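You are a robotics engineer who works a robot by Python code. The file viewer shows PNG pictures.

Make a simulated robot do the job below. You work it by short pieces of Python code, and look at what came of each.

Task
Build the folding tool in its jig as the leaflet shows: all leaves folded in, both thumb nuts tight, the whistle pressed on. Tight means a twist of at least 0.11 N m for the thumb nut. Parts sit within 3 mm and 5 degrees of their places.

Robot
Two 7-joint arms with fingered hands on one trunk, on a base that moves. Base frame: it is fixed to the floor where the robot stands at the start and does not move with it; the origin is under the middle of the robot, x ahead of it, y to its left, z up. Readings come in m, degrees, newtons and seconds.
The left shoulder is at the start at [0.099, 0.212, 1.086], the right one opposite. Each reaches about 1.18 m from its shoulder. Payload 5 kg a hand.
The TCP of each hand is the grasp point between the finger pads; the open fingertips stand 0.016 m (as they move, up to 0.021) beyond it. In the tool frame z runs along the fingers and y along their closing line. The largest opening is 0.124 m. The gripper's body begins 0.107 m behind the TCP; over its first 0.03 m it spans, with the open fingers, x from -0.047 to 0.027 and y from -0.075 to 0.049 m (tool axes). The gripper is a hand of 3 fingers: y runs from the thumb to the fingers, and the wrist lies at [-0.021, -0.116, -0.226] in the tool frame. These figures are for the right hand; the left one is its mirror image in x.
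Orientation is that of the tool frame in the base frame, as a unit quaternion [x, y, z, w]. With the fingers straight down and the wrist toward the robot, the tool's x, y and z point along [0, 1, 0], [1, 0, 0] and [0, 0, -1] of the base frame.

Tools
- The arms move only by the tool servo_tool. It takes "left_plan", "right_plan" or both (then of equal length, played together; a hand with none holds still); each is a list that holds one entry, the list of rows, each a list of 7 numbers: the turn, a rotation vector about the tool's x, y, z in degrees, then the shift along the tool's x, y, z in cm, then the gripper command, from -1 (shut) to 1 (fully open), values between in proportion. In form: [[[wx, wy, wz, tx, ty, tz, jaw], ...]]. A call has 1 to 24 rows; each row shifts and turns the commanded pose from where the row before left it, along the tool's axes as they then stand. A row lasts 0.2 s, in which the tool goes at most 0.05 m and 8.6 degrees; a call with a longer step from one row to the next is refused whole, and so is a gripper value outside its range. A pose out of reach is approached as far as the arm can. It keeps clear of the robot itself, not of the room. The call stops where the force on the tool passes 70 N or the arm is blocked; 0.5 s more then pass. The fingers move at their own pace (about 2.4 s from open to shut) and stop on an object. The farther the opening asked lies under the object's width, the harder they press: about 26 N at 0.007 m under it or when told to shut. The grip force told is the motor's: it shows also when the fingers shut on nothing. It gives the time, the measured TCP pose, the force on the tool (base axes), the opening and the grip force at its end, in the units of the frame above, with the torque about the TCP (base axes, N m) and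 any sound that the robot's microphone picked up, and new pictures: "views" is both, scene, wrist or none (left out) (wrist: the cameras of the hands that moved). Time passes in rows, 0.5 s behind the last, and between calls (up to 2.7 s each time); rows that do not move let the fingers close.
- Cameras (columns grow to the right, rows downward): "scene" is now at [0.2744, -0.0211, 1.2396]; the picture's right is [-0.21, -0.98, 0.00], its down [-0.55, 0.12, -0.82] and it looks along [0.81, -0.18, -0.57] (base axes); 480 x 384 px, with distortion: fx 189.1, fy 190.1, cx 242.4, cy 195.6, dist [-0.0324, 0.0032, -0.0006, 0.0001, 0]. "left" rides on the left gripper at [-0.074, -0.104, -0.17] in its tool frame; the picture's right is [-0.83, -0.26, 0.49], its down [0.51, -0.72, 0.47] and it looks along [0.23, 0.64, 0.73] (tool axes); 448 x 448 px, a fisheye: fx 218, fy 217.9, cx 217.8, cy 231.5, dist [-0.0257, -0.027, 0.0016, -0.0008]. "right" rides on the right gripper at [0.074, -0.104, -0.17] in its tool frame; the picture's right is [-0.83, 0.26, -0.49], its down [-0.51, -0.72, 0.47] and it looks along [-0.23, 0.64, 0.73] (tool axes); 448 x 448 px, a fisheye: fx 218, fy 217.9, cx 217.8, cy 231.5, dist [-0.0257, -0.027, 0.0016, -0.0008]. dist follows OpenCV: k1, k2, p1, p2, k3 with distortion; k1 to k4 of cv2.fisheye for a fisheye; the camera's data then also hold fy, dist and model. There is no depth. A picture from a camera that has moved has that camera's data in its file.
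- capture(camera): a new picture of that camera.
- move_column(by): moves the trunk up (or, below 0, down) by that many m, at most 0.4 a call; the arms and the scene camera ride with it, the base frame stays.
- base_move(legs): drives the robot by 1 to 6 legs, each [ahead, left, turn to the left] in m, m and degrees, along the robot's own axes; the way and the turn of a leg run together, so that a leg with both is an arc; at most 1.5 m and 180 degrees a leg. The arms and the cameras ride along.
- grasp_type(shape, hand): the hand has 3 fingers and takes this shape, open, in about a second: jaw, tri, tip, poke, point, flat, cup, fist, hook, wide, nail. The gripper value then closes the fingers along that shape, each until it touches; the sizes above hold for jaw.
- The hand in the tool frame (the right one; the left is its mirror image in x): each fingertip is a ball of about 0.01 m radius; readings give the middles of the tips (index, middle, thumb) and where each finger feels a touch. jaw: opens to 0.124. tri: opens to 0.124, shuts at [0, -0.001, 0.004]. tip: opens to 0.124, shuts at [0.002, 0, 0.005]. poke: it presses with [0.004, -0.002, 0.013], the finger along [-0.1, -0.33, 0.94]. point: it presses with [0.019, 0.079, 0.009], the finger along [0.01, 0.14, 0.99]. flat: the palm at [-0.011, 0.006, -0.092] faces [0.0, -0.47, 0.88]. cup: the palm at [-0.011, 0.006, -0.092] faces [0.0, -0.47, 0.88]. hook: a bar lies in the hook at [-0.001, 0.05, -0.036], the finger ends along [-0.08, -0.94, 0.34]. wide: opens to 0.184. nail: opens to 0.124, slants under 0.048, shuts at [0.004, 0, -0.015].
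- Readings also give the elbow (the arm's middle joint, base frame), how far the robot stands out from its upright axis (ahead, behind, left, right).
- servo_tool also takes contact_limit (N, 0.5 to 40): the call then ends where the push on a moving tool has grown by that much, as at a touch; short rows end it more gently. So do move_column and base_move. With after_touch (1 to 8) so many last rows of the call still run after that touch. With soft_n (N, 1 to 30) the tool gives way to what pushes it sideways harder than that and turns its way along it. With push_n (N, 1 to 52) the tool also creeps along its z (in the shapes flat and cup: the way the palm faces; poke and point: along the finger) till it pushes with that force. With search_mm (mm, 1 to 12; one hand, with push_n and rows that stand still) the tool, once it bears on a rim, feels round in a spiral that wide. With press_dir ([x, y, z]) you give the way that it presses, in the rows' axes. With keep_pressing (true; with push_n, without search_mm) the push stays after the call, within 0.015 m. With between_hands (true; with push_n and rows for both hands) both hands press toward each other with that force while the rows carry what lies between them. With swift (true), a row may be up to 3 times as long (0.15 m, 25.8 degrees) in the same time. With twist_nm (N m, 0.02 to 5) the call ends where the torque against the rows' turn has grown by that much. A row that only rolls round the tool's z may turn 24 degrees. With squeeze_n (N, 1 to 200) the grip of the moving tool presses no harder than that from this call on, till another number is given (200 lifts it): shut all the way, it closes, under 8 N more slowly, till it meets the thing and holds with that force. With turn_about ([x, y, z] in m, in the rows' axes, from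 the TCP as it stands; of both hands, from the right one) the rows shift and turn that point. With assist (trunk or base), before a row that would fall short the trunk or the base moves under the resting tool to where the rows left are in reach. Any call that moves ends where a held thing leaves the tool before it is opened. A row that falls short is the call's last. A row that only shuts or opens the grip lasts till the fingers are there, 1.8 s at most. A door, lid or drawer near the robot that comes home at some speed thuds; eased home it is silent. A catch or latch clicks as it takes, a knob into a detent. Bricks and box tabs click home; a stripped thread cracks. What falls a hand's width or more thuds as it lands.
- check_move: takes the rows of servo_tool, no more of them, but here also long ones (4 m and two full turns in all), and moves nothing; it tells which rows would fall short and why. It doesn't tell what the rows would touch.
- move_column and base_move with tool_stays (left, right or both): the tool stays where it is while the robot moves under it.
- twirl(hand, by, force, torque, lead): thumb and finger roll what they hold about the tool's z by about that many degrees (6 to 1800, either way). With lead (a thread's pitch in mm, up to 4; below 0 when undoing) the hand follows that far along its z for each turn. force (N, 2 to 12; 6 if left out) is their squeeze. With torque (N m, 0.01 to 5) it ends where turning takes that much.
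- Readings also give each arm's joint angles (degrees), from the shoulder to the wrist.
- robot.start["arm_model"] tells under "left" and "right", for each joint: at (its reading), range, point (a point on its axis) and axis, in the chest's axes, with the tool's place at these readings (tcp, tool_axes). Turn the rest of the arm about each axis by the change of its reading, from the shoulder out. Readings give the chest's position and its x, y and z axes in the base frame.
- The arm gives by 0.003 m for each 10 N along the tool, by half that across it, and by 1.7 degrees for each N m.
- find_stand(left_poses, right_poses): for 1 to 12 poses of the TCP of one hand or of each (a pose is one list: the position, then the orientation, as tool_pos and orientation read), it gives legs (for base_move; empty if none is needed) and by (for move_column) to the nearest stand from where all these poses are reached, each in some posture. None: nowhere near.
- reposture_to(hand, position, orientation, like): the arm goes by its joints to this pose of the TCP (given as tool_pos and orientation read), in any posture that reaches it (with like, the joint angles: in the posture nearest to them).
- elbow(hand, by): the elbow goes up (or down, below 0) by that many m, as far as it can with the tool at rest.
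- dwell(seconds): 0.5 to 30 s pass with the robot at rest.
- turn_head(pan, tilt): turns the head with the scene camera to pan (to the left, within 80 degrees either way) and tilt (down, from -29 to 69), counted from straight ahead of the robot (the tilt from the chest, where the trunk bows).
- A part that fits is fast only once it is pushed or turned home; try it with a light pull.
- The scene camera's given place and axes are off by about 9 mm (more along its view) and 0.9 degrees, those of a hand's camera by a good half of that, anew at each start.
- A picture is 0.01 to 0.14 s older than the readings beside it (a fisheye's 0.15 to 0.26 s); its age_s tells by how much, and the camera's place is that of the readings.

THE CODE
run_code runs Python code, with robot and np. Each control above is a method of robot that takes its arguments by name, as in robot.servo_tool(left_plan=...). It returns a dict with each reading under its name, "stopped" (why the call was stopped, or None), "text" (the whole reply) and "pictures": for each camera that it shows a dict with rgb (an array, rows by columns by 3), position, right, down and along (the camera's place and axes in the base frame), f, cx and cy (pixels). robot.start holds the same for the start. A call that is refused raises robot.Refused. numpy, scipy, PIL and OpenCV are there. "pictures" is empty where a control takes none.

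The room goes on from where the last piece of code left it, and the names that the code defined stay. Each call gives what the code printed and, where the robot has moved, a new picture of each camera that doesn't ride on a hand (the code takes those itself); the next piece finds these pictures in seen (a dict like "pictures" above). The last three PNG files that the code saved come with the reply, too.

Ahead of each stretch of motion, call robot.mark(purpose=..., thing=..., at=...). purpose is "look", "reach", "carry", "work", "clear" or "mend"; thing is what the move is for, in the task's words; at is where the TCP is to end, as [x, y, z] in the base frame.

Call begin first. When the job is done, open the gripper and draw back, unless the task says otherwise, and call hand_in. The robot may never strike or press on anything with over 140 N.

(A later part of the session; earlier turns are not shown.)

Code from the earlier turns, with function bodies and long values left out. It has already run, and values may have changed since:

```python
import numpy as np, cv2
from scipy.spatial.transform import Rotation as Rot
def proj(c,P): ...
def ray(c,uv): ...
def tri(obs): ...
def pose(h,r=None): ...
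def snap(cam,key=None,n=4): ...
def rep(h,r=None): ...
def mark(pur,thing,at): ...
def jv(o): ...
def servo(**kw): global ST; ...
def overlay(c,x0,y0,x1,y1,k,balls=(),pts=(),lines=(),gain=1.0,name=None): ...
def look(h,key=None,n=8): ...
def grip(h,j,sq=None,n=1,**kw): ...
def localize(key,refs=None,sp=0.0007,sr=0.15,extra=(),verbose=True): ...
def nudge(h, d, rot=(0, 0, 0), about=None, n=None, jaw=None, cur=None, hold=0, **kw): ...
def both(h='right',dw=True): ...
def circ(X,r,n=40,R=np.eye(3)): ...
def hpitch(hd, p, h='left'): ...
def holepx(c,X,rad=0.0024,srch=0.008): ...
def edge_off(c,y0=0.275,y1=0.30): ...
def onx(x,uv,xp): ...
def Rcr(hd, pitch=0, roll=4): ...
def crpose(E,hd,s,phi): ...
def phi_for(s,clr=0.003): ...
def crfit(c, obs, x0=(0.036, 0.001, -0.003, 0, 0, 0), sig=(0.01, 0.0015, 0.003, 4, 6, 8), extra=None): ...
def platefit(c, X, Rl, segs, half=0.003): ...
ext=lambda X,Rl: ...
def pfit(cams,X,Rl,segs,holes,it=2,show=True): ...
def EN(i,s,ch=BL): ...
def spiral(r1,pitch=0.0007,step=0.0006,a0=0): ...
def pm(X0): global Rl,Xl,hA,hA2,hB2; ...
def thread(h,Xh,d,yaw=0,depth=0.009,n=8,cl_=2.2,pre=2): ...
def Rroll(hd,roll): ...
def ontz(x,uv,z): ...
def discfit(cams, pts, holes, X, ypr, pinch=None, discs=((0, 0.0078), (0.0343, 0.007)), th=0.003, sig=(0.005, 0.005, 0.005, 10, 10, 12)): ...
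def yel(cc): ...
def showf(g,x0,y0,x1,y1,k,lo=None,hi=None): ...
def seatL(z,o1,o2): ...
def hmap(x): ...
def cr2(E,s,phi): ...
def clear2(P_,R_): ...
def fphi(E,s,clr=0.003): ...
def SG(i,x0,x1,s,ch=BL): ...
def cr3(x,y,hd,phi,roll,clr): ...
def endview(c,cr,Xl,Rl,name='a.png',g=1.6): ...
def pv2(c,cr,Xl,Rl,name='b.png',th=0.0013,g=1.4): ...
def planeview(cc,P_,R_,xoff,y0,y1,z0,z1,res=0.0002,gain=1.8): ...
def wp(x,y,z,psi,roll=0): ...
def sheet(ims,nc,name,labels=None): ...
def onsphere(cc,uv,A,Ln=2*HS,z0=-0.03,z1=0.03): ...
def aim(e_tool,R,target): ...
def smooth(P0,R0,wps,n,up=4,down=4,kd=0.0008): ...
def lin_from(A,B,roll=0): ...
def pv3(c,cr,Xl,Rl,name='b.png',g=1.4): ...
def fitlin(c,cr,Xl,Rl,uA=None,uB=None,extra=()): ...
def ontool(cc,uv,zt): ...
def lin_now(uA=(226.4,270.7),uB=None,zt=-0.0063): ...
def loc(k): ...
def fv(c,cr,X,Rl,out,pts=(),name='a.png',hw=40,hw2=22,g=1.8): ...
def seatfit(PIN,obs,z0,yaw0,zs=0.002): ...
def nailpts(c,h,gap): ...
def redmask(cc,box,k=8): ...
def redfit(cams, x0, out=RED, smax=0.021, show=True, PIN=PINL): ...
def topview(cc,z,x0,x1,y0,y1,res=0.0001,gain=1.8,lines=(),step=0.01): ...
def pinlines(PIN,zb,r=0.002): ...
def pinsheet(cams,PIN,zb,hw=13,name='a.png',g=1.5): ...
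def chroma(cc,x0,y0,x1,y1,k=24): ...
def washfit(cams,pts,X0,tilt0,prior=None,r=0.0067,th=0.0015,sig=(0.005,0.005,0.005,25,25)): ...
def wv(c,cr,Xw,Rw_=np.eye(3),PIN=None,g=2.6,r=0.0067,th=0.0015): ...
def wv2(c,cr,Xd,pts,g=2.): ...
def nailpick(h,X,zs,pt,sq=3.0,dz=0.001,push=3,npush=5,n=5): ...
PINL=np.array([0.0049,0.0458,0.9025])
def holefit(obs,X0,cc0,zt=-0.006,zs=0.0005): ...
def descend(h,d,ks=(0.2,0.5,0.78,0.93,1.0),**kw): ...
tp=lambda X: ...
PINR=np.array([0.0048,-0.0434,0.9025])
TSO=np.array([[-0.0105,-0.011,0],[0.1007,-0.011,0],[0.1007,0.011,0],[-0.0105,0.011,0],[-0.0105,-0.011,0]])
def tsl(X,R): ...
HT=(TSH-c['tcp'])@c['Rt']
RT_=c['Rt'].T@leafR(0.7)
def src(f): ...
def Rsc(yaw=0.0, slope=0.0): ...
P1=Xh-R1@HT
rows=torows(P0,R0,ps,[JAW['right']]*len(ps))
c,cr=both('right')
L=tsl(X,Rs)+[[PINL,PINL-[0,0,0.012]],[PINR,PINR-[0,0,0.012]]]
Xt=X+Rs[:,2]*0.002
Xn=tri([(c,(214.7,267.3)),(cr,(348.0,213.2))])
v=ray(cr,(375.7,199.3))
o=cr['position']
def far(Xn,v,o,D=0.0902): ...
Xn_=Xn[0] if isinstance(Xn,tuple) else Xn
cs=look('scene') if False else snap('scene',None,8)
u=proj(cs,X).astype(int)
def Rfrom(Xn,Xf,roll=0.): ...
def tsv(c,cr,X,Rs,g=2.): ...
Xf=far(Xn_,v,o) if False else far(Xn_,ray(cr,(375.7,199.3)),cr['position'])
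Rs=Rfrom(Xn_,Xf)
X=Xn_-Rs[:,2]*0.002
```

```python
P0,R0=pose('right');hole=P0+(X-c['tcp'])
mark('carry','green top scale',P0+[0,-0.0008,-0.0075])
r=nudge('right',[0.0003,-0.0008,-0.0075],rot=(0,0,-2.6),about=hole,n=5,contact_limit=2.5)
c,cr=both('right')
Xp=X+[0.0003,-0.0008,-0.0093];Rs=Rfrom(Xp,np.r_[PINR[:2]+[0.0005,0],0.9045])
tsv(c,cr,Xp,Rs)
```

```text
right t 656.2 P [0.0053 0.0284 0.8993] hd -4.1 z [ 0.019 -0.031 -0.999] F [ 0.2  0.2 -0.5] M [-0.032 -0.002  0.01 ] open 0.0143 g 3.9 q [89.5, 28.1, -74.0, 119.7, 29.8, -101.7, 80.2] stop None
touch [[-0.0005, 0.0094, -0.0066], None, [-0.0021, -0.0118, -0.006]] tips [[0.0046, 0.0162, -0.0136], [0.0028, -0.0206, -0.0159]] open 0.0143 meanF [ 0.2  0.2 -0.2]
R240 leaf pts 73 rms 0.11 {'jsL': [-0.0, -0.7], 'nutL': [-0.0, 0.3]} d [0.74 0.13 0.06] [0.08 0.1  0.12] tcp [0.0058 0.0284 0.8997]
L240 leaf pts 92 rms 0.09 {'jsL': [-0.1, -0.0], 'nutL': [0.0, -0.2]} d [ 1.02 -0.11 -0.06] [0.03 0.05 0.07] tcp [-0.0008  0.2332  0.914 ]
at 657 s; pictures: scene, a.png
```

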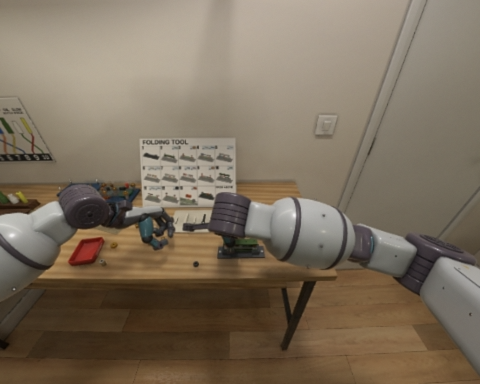

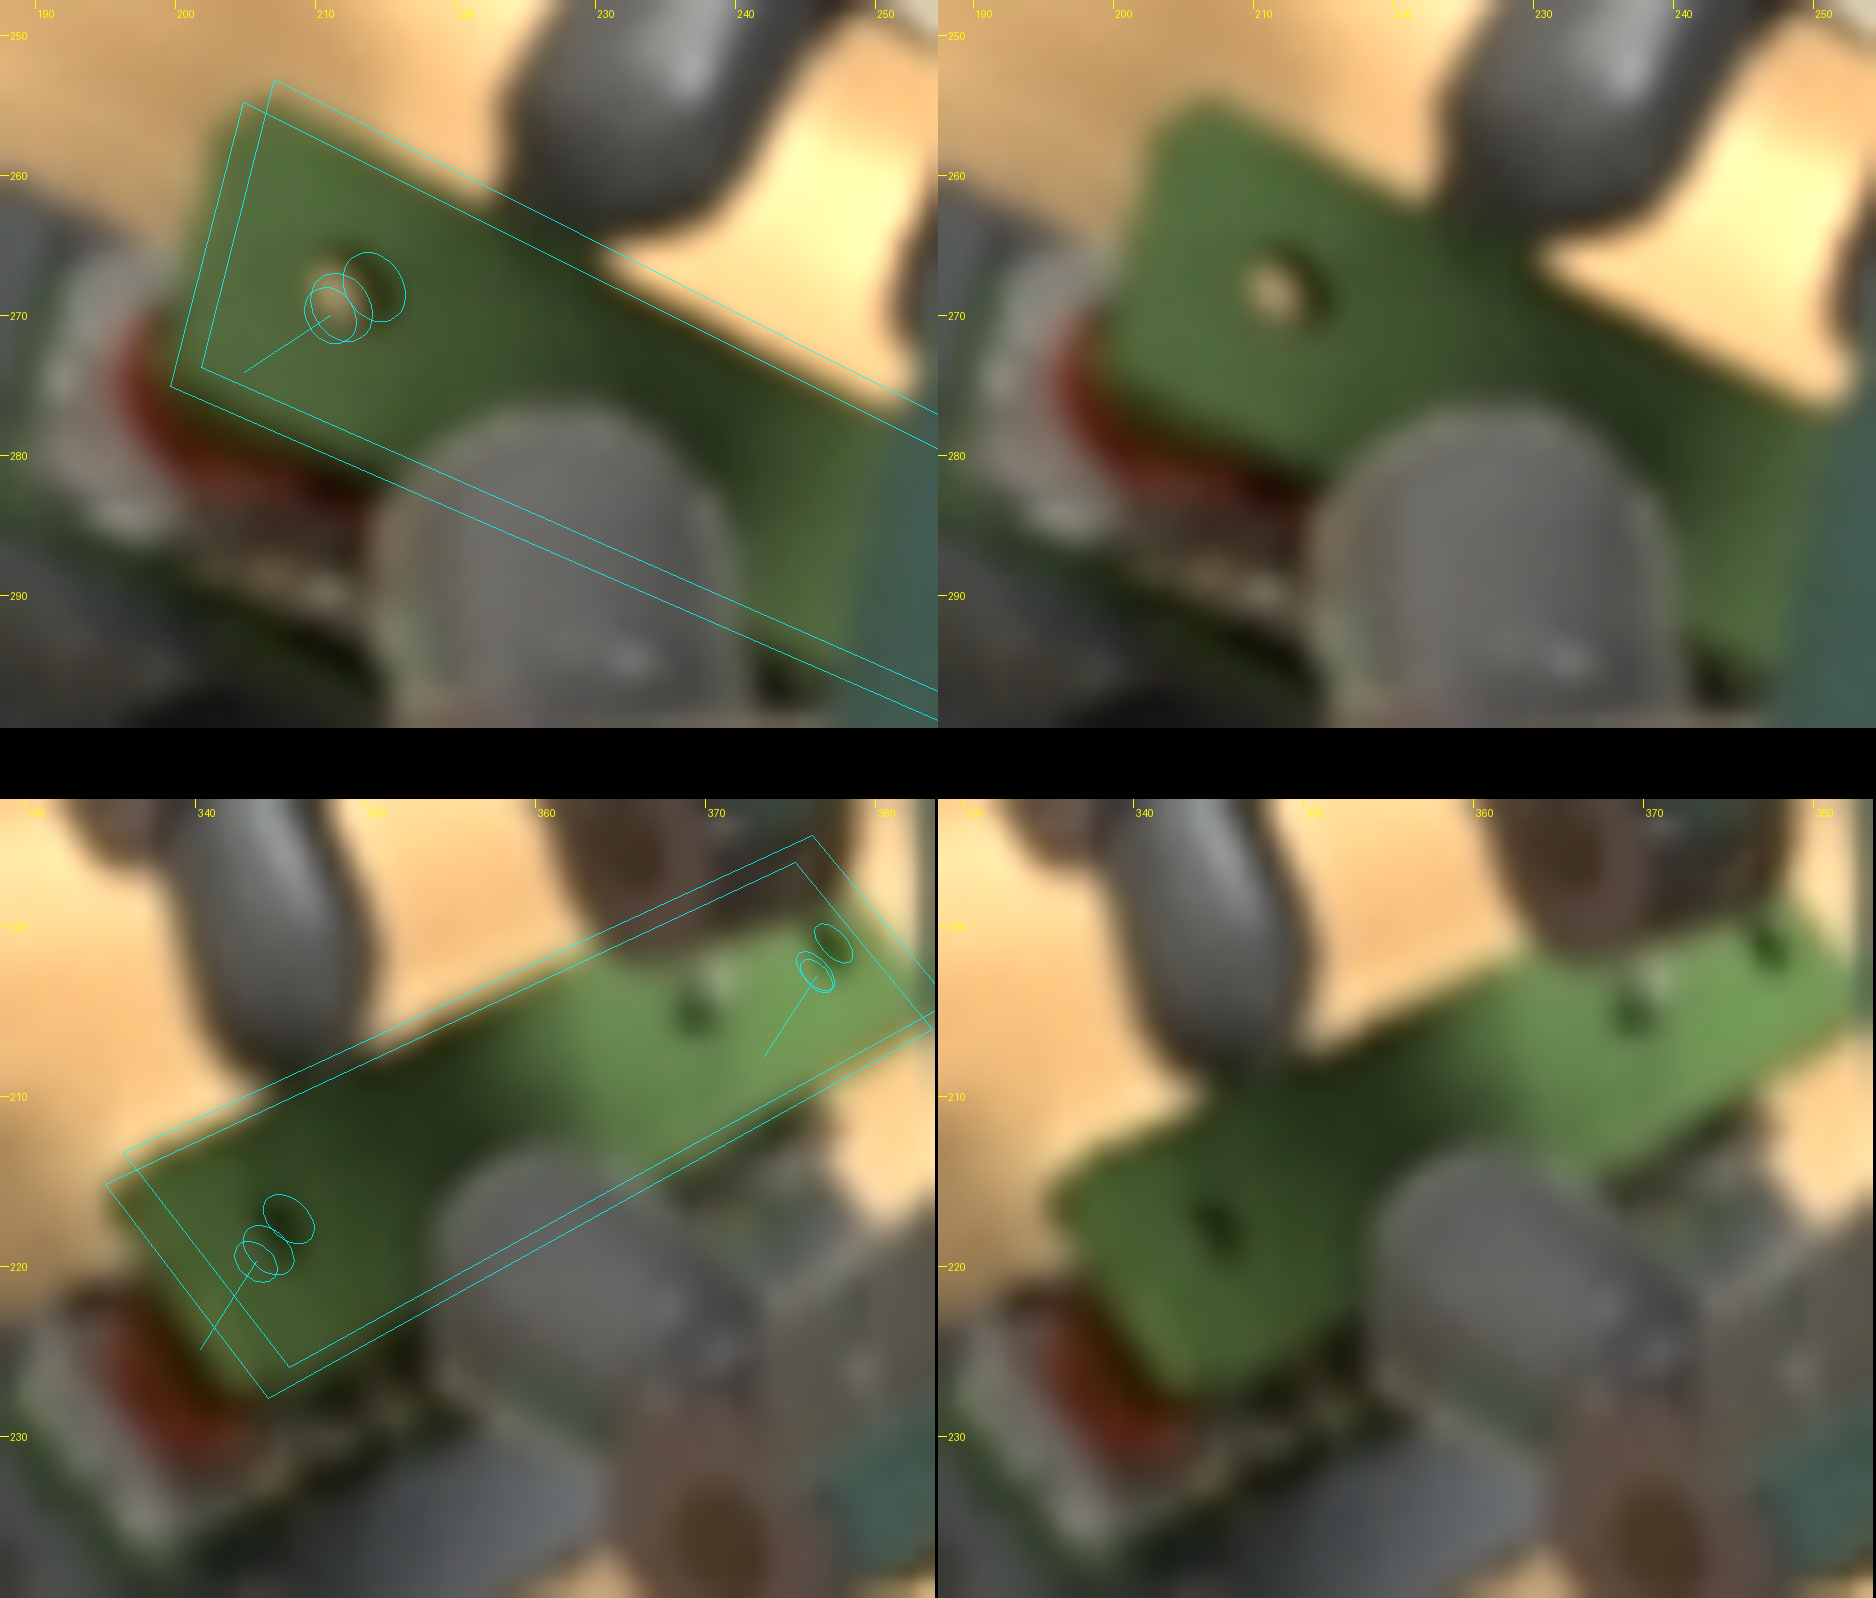

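```python
Xn,res=tri([(c,(212.7,268.1)),(cr,(344.9,217.9))]);print(Xn,res)
Xf=far(Xn,ray(cr,(377.3,201.2)),cr['position']);print(Xf)
Rs=Rfrom(Xn,Xf);X=Xn-Rs[:,2]*0.0015
print('tool',((X-c['tcp'])@c['Rt']).round(4))
# pin from earlier pictures
c9,l9=localize('R239',verbose=False),localize('L239',verbose=False)
L=[circ(Xn,0.0024,R=Rs),circ(Xn-Rs[:,2]*0.003,0.0024,R=Rs),circ(PINL,0.002)]
Lw=[circ(np.r_[PINL[:2],0.8905],0.0067),circ(np.r_[PINL[:2],0.8905],0.002),circ(PINL,0.002),[PINL,PINL-[0,0,0.012]]]
u=proj(c,X).astype(int);u9=proj(c9,np.r_[PINL[:2],0.893]).astype(int);v9=proj(l9,np.r_[PINL[:2],0.893]).astype(int)
sheet([overlay(c,u[0]-8,u[1]-8,u[0]+8,u[1]+8,40,gain=2.6,lines=L),overlay(c9,u9[0]-12,u9[1]-9,u9[0]+8,u9[1]+11,32,gain=2.6,lines=Lw),overlay(l9,v9[0]-9,v9[1]-8,v9[0]+7,v9[1]+8,40,gain=2,lines=Lw),
overlay(c,u[0]-8,u[1]-8,u[0]+8,u[1]+8,40,gain=2.6),overlay(c9,u9[0]-12,u9[1]-9,u9[0]+8,u9[1]+11,32,gain=2.6),overlay(l9,v9[0]-9,v9[1]-8,v9[0]+7,v9[1]+8,40,gain=2)],3,'a.png')
```

```text
[0.004  0.0473 0.9084] [array([ 0.1, -0.1]), array([0. , 0.1])]
[ 0.0052 -0.0428  0.9066]
tool [ 0.0186 -0.003  -0.0078]
at 657 s; pictures: a.png
```

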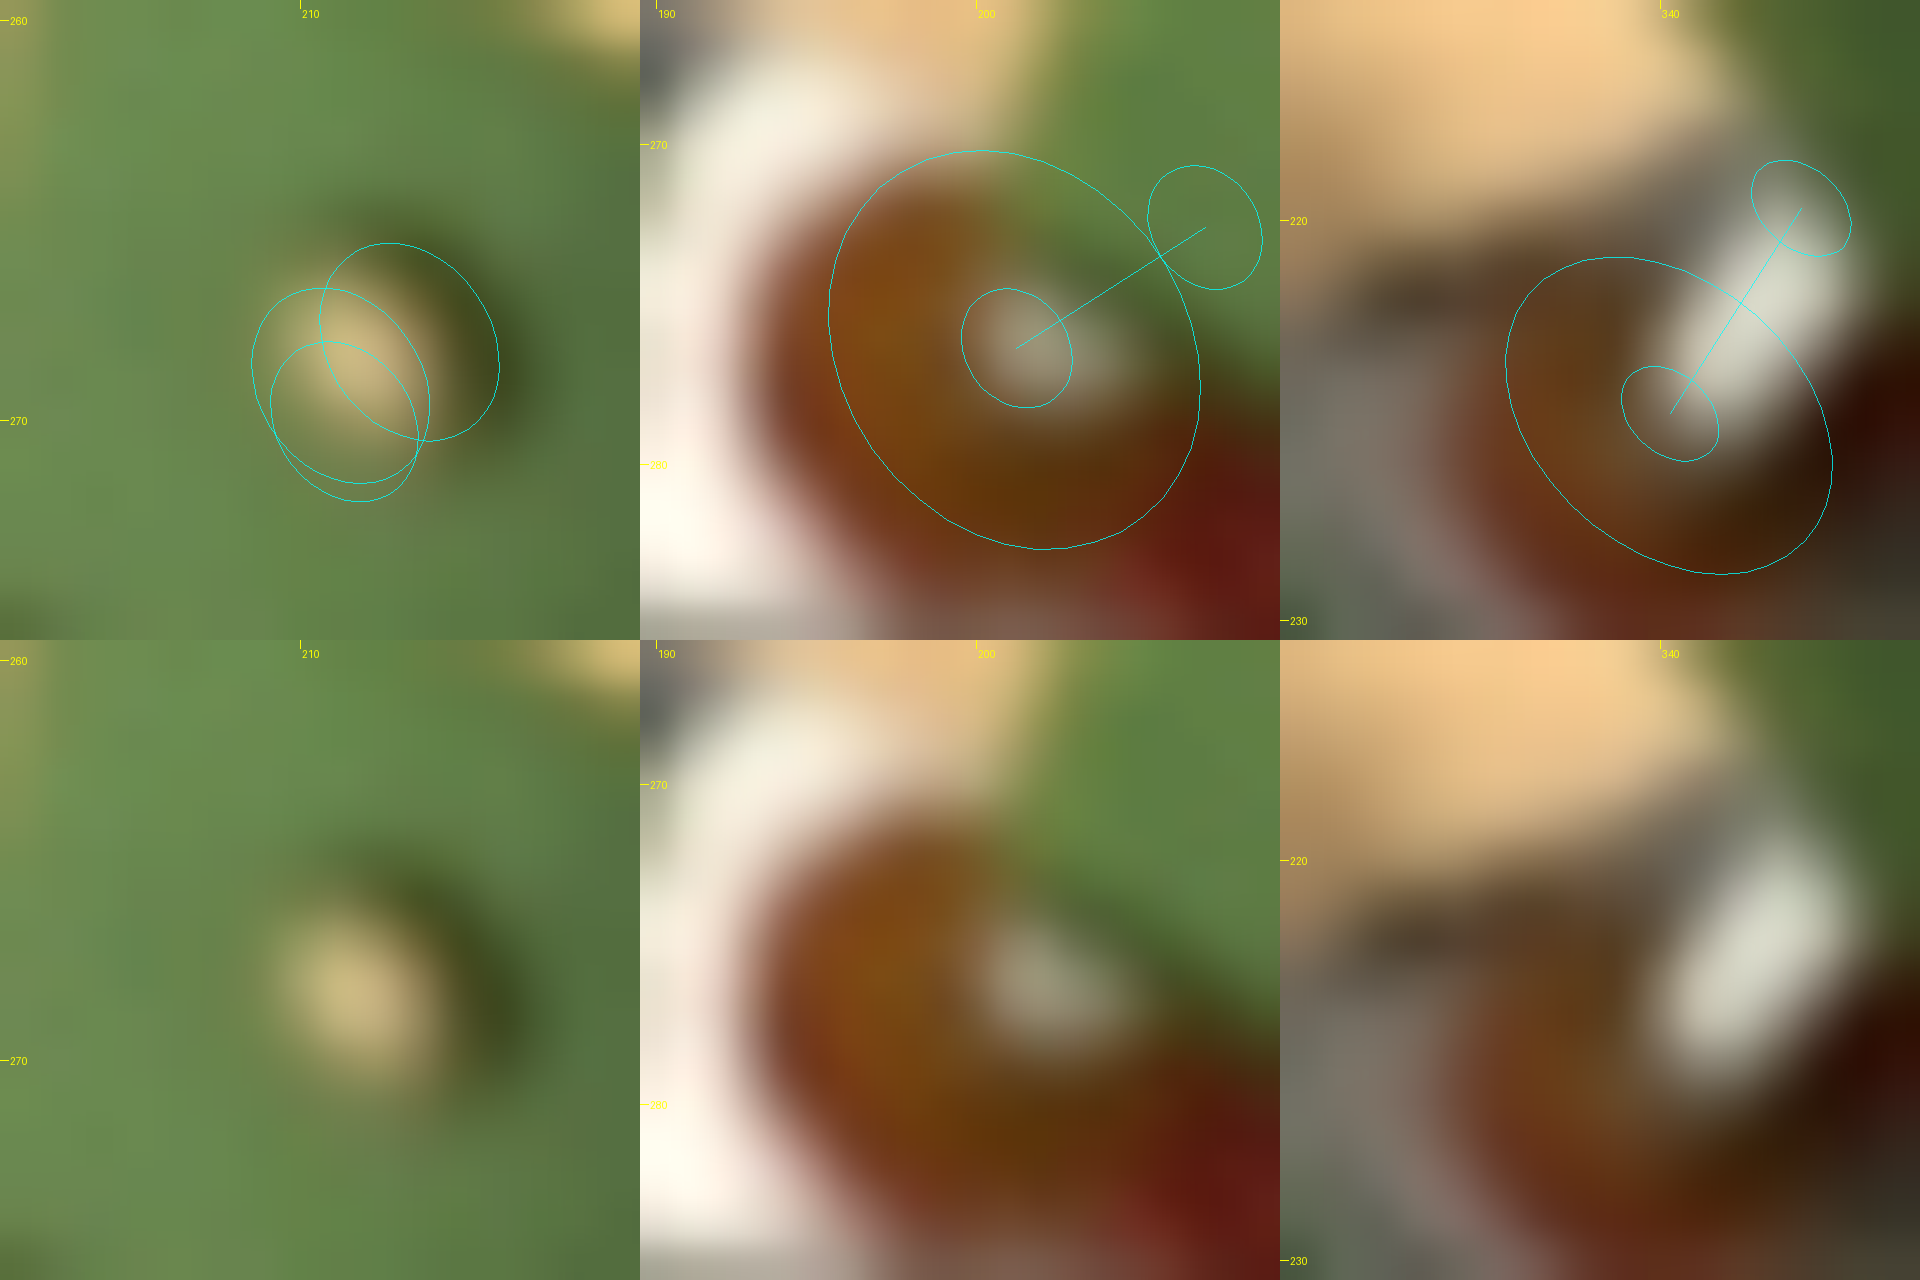

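```python
P0,R0=pose('right')
mark('carry','green top scale',P0+[0.0004,-0.0013,-0.0062])
r=thread('right',X,[0.0004,-0.0013,0],yaw=-0.5,depth=0.0062,n=6,cl_=2.2,pre=2)
c,cr=both('right')
Xp=X+[0.0004,-0.0013,-0.0062];Rs=Rfrom(Xp,np.r_[PINR[:2],Xp[2]-0.001])
tsv(c,cr,Xp,Rs)
```

```text
right t 658.7 P [0.0051 0.0277 0.8948] hd -4.6 z [ 0.019 -0.031 -0.999] F [ 0.  -0.1 -0.2] M [ 0.02  -0.024  0.   ] open 0.0143 g 4.3 q [89.1, 28.2, -74.1, 119.6, 29.2, -101.7, 80.5] stop None
   err mm [-0.4  0.7  1.4]
touch [[-0.0008, 0.0094, -0.0062], None, [-0.0017, -0.0118, -0.0064]] tips [[0.0046, 0.0162, -0.0136], [0.0028, -0.0206, -0.0159]] open 0.0143 meanF [ 0.3 -0.4 -0.4]
R241 leaf pts 70 rms 0.1 {'jsL': [-0.1, -0.7], 'nutL': [0.1, 0.2]} d [ 1.23 -0.16 -0.34] [0.03 0.09 0.06] tcp [0.006  0.0265 0.8947]
L241 leaf pts 92 rms 0.09 {'jsL': [-0.1, -0.1], 'nutL': [0.0, -0.1]} d [ 1.02 -0.16 -0.1 ] [0.03 0.05 0.07] tcp [-0.0007  0.2333  0.914 ]
at 659 s; pictures: scene, a.png
```

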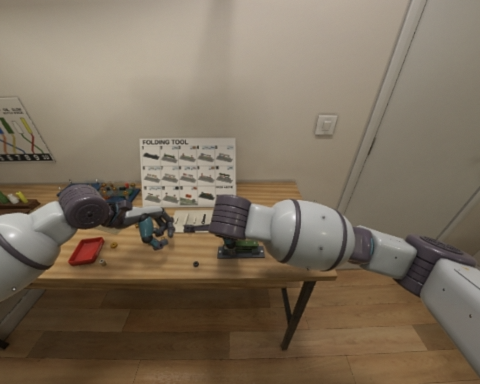

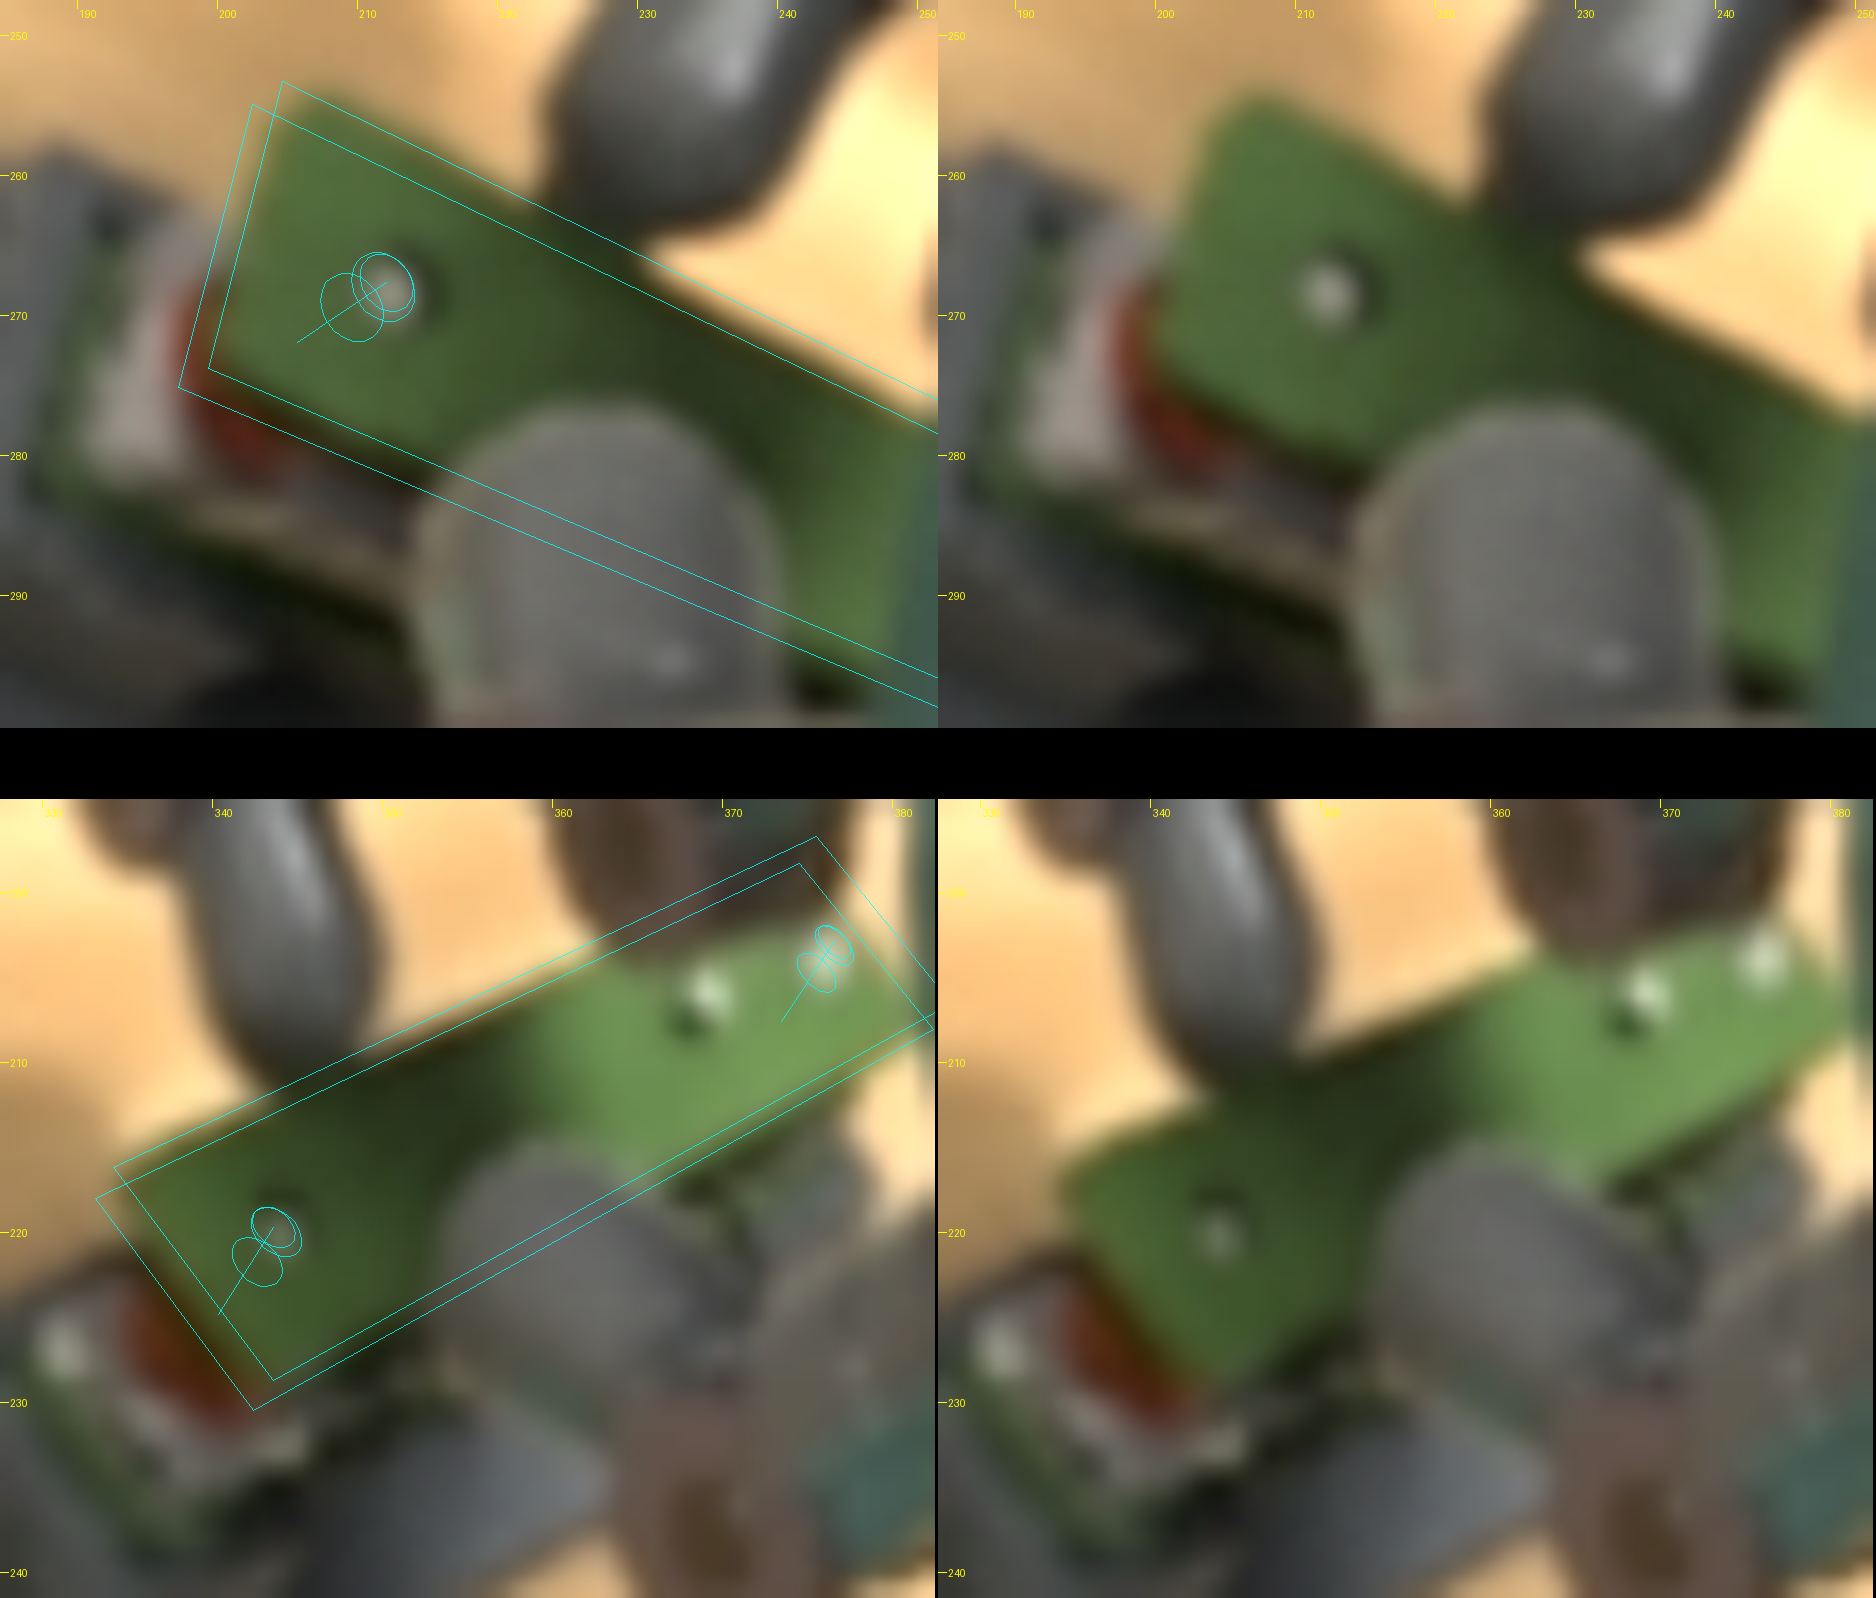

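```python
P0,R0=pose('right')
mark('carry','green top scale',P0+[0,0,-0.0095])
r=nudge('right',[0.0001,0.0001,-0.0098],n=7,contact_limit=2.5)
c,cr=both('right')
Xp=np.r_[PINL[:2],0.892];Rs=Rfrom(Xp,np.r_[PINR[:2],Xp[2]])
tsv(c,cr,Xp,Rs)
```

```text
right t 660.8 P [0.0051 0.0267 0.8904] hd -4.6 z [ 0.019 -0.031 -0.999] F [-0.4 -0.5  0.3] M [0.009 0.004 0.04 ] open 0.0143 g 4.0 q [88.7, 28.2, -74.2, 119.4, 28.8, -101.3, 80.4] stop stopped in row 6 (right hand): the force on the tool changed by as much as was asked; the commanded pose now lies on the row's line, as far along as the tool got
touch [[0.0003, 0.009, -0.0069], None, [-0.0011, -0.0128, -0.0065]] tips [[0.005, 0.0168, -0.014], [0.0028, -0.0206, -0.0159]] open 0.0143 meanF [-0.1 -0.  -0.4]
R242 leaf pts 68 rms 0.11 {'jsL': [-0.0, -0.6], 'nutL': [0.0, 0.2]} d [ 1.15 -0.36  0.06] [0.02 0.06 0.07] tcp [0.0063 0.0266 0.8899]
L242 leaf pts 92 rms 0.09 {'jsL': [-0.1, -0.1], 'nutL': [0.0, -0.2]} d [ 1.07 -0.16 -0.13] [0.03 0.05 0.07] tcp [-0.0007  0.2332  0.914 ]
at 661 s; pictures: scene, a.png
```

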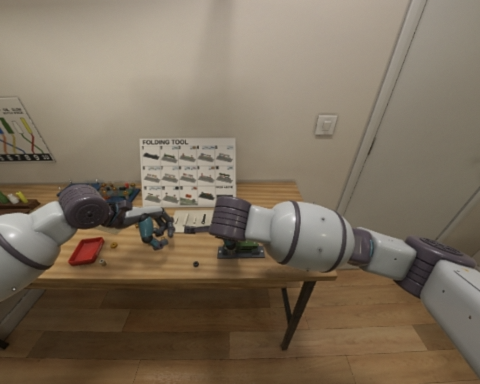

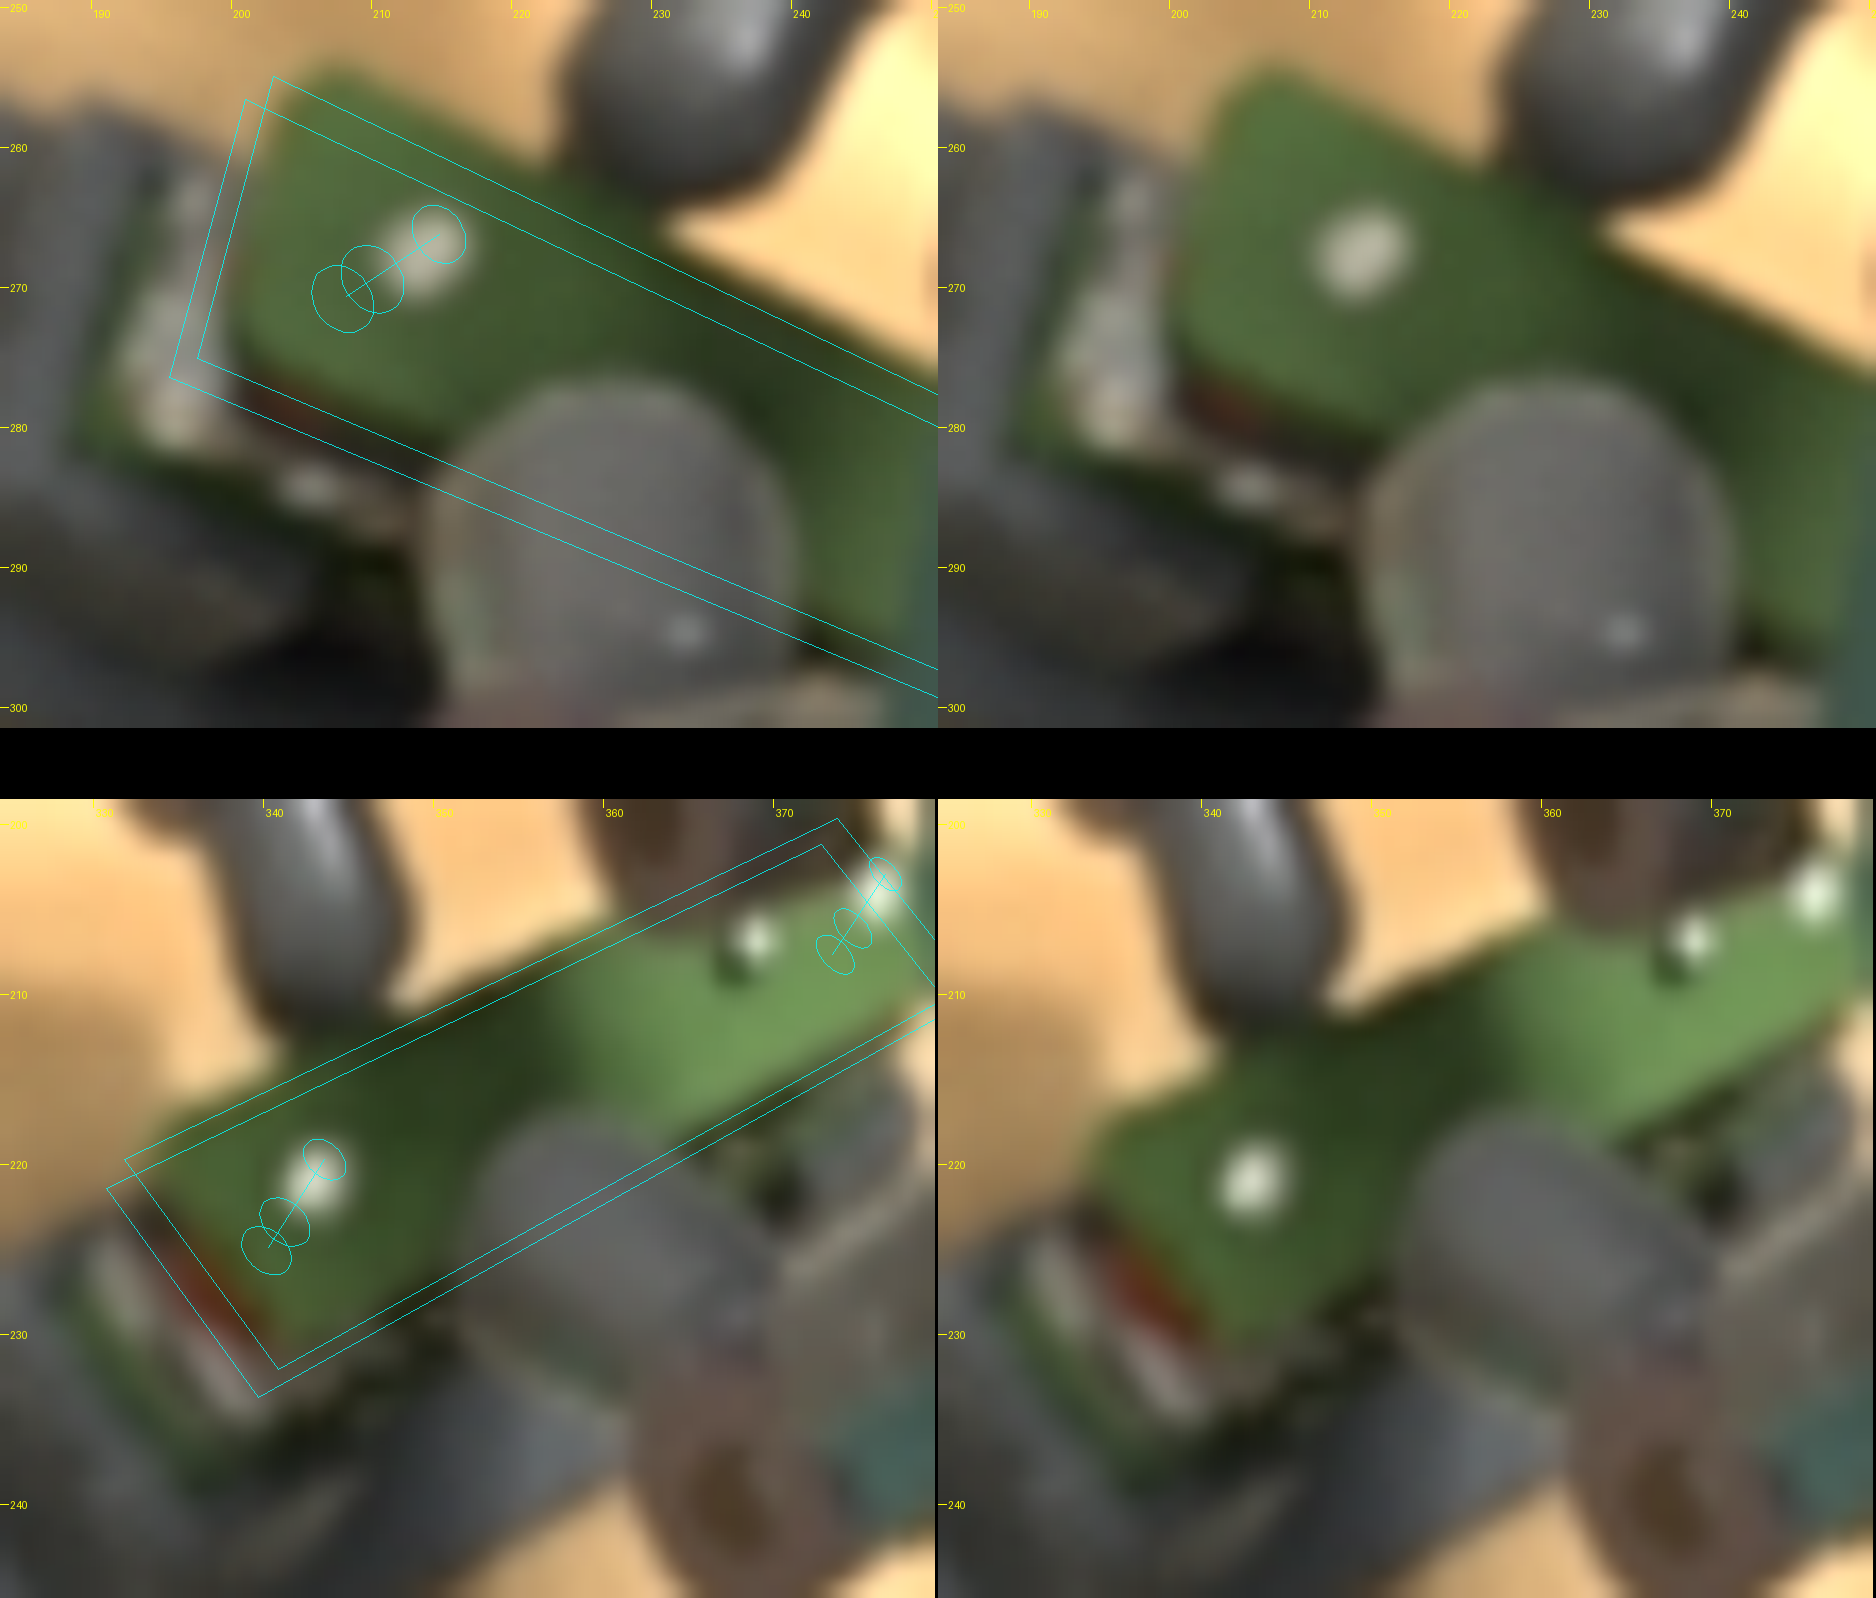

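```python
P0,R0=pose('right')
mark('carry','green top scale',P0+[0,0,-0.005])
r=nudge('right',[0.0,0.0003,-0.005],n=5,contact_limit=3)
c,cr=both('right')
tsv(c,cr,Xp,Rs)
```

```text
right t 662.6 P [0.005  0.0268 0.8899] hd -4.6 z [ 0.019 -0.031 -0.999] F [-0.  -0.5  0.5] M [ 0.009  0.004 -0.01 ] open 0.0143 g 4.0 q [88.6, 28.2, -74.2, 119.4, 28.7, -101.3, 80.4] stop stopped in row 4 (right hand): the force on the tool changed by as much as was asked; the commanded pose now lies on the row's line, as far along as the tool got
touch [[-0.0003, 0.0083, -0.0055], None, [-0.0001, -0.0126, -0.0069]] tips [[0.005, 0.0168, -0.014], [0.0028, -0.0206, -0.0159]] open 0.0144 meanF [ 0.  -0.1  0.4]
R243 leaf pts 68 rms 0.11 {'jsL': [-0.0, -0.6], 'nutL': [0.0, 0.1]} d [ 1.02 -0.05 -0.02] [-0.01  0.06  0.04] tcp [0.0063 0.0267 0.8893]
L243 leaf pts 92 rms 0.09 {'jsL': [-0.1, -0.1], 'nutL': [0.0, -0.2]} d [ 1.02 -0.13 -0.07] [0.03 0.05 0.06] tcp [-0.0008  0.2332  0.9141]
at 663 s; pictures: scene, a.png
```

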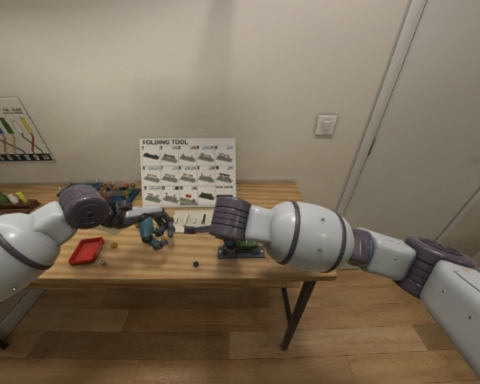

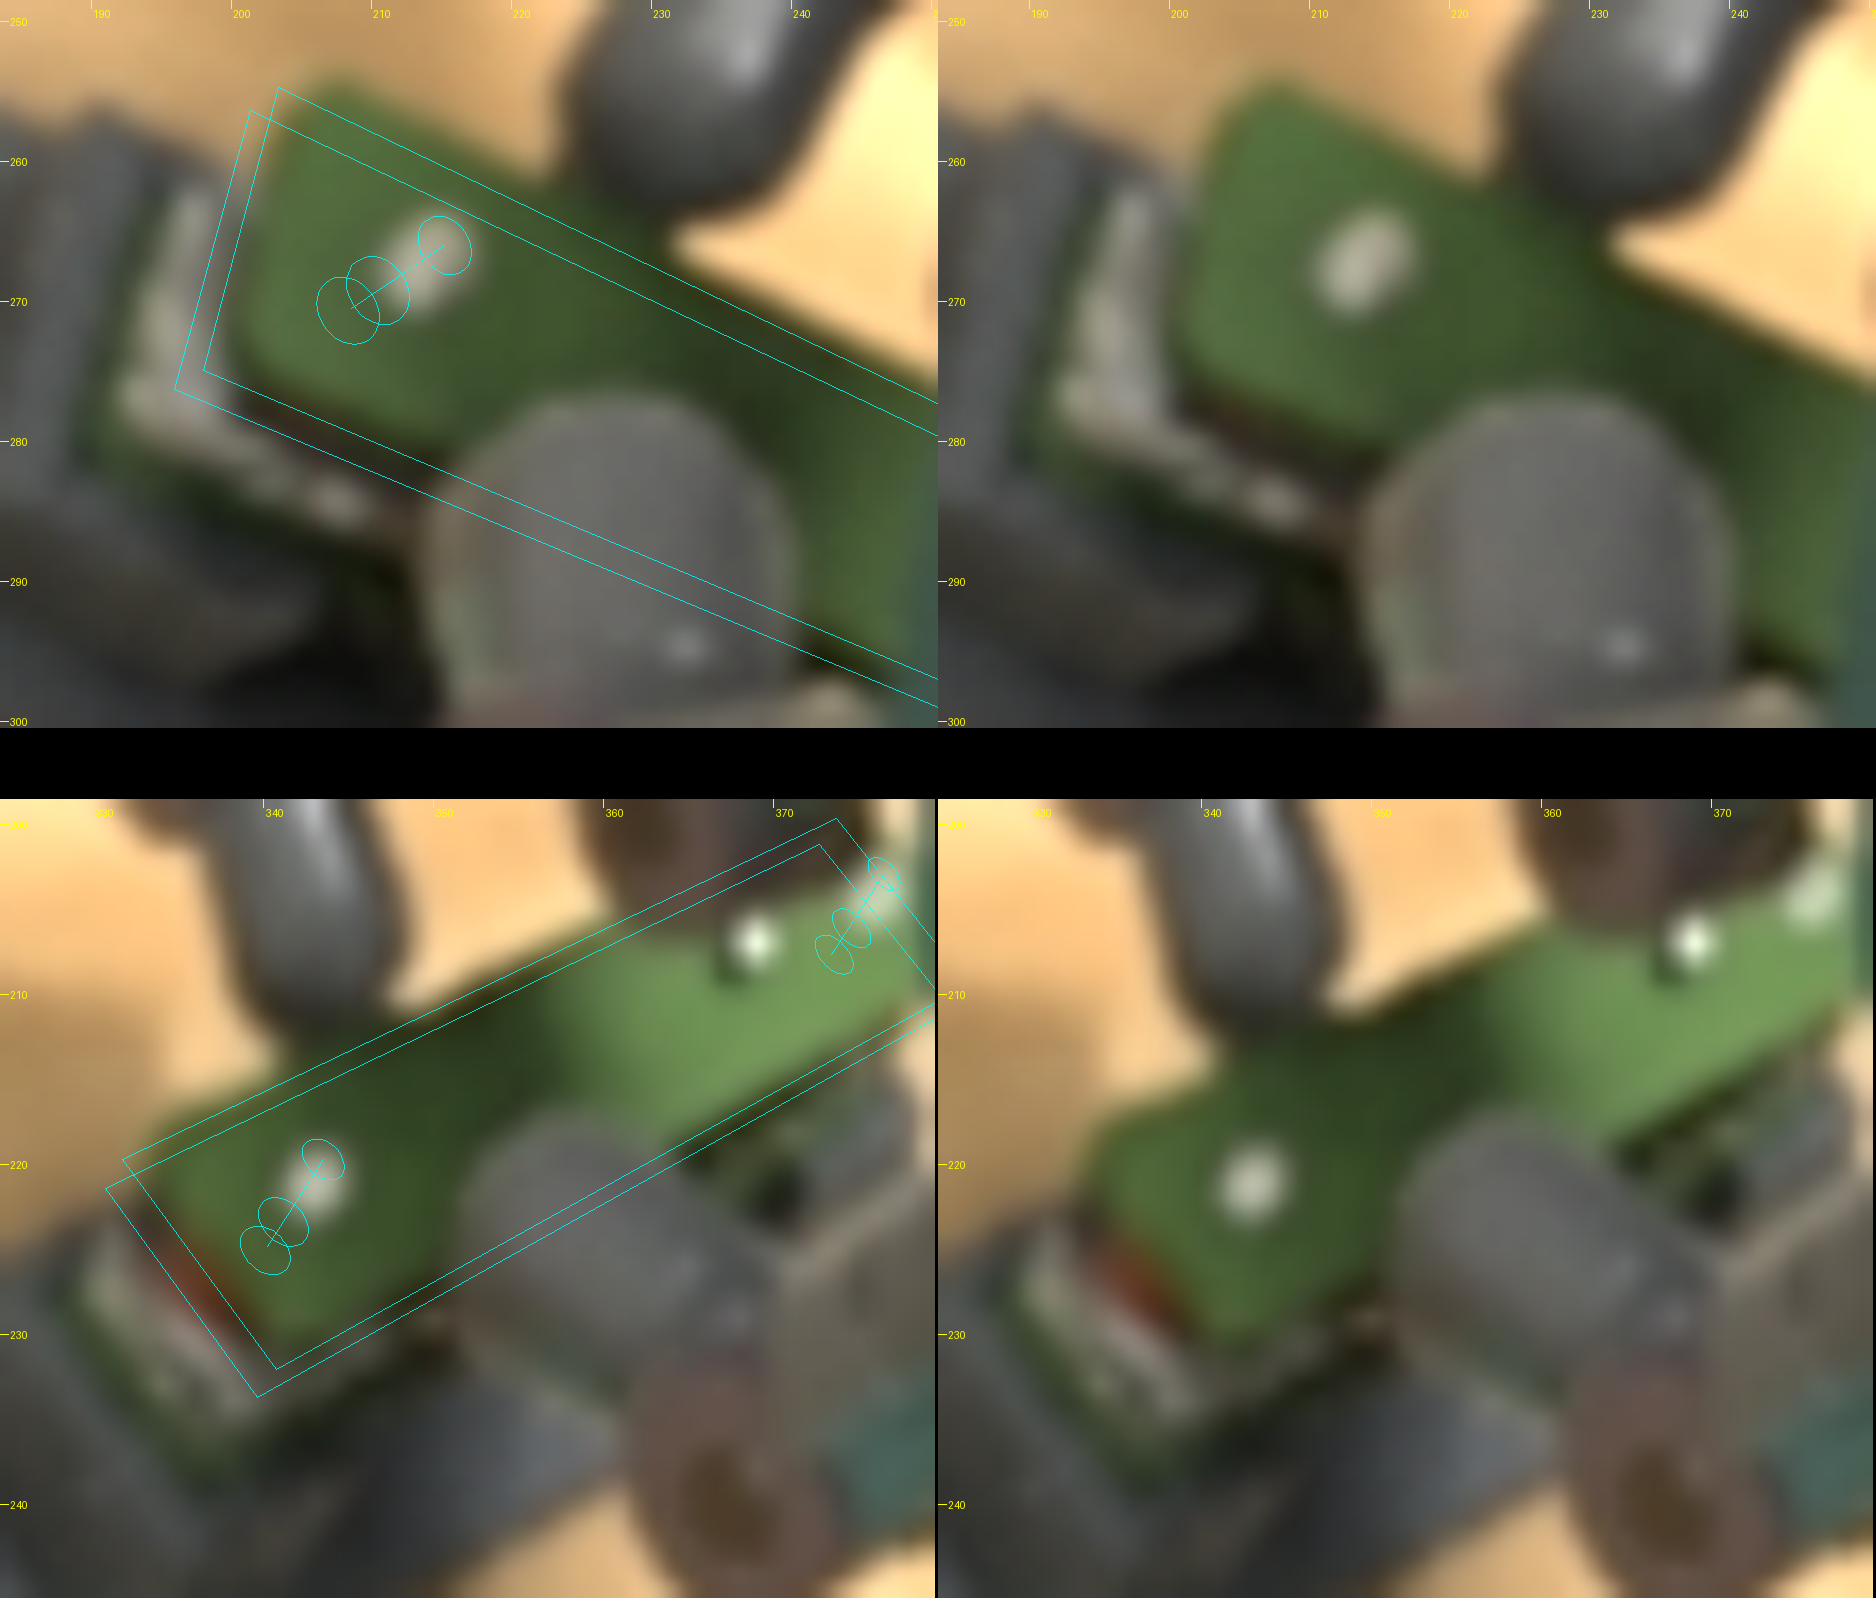

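```python
P0,R0=pose('right')
mark('clear','green top scale',P0)
r=grip('right',jv(0.025),n=1)
c,cr=both('right')
tsv(c,cr,Xp,Rs)
```

```text
right t 664.6 P [0.0052 0.0275 0.8893] hd -4.6 z [ 0.019 -0.031 -0.999] F [ 0.5 -0.5  0. ] M [-0.006 -0.013  0.   ] open 0.0241 g 0.1 q [88.6, 28.2, -74.2, 119.4, 28.7, -101.3, 80.4] stop None
   tips [[0.0034, 0.0221, -0.0138], [-0.0122, -0.0042, -0.0568], [0.0034, -0.0223, -0.0164]] []
touch None tips [[0.0034, 0.0221, -0.0138], [0.0034, -0.0223, -0.0164]] open 0.0241 meanF [ 0.2 -0.3 -0.2]
R244 leaf pts 68 rms 0.11 {'jsL': [0.0, -0.6], 'nutL': [-0.0, 0.1]} d [ 1.01 -0.39  0.19] [-0.01  0.06  0.04] tcp [0.0064 0.0267 0.8892]
L244 leaf pts 92 rms 0.09 {'jsL': [-0.1, -0.1], 'nutL': [0.0, -0.2]} d [ 1.03 -0.15 -0.08] [0.03 0.05 0.07] tcp [-0.0008  0.2332  0.914 ]
at 665 s; pictures: scene, a.png
```

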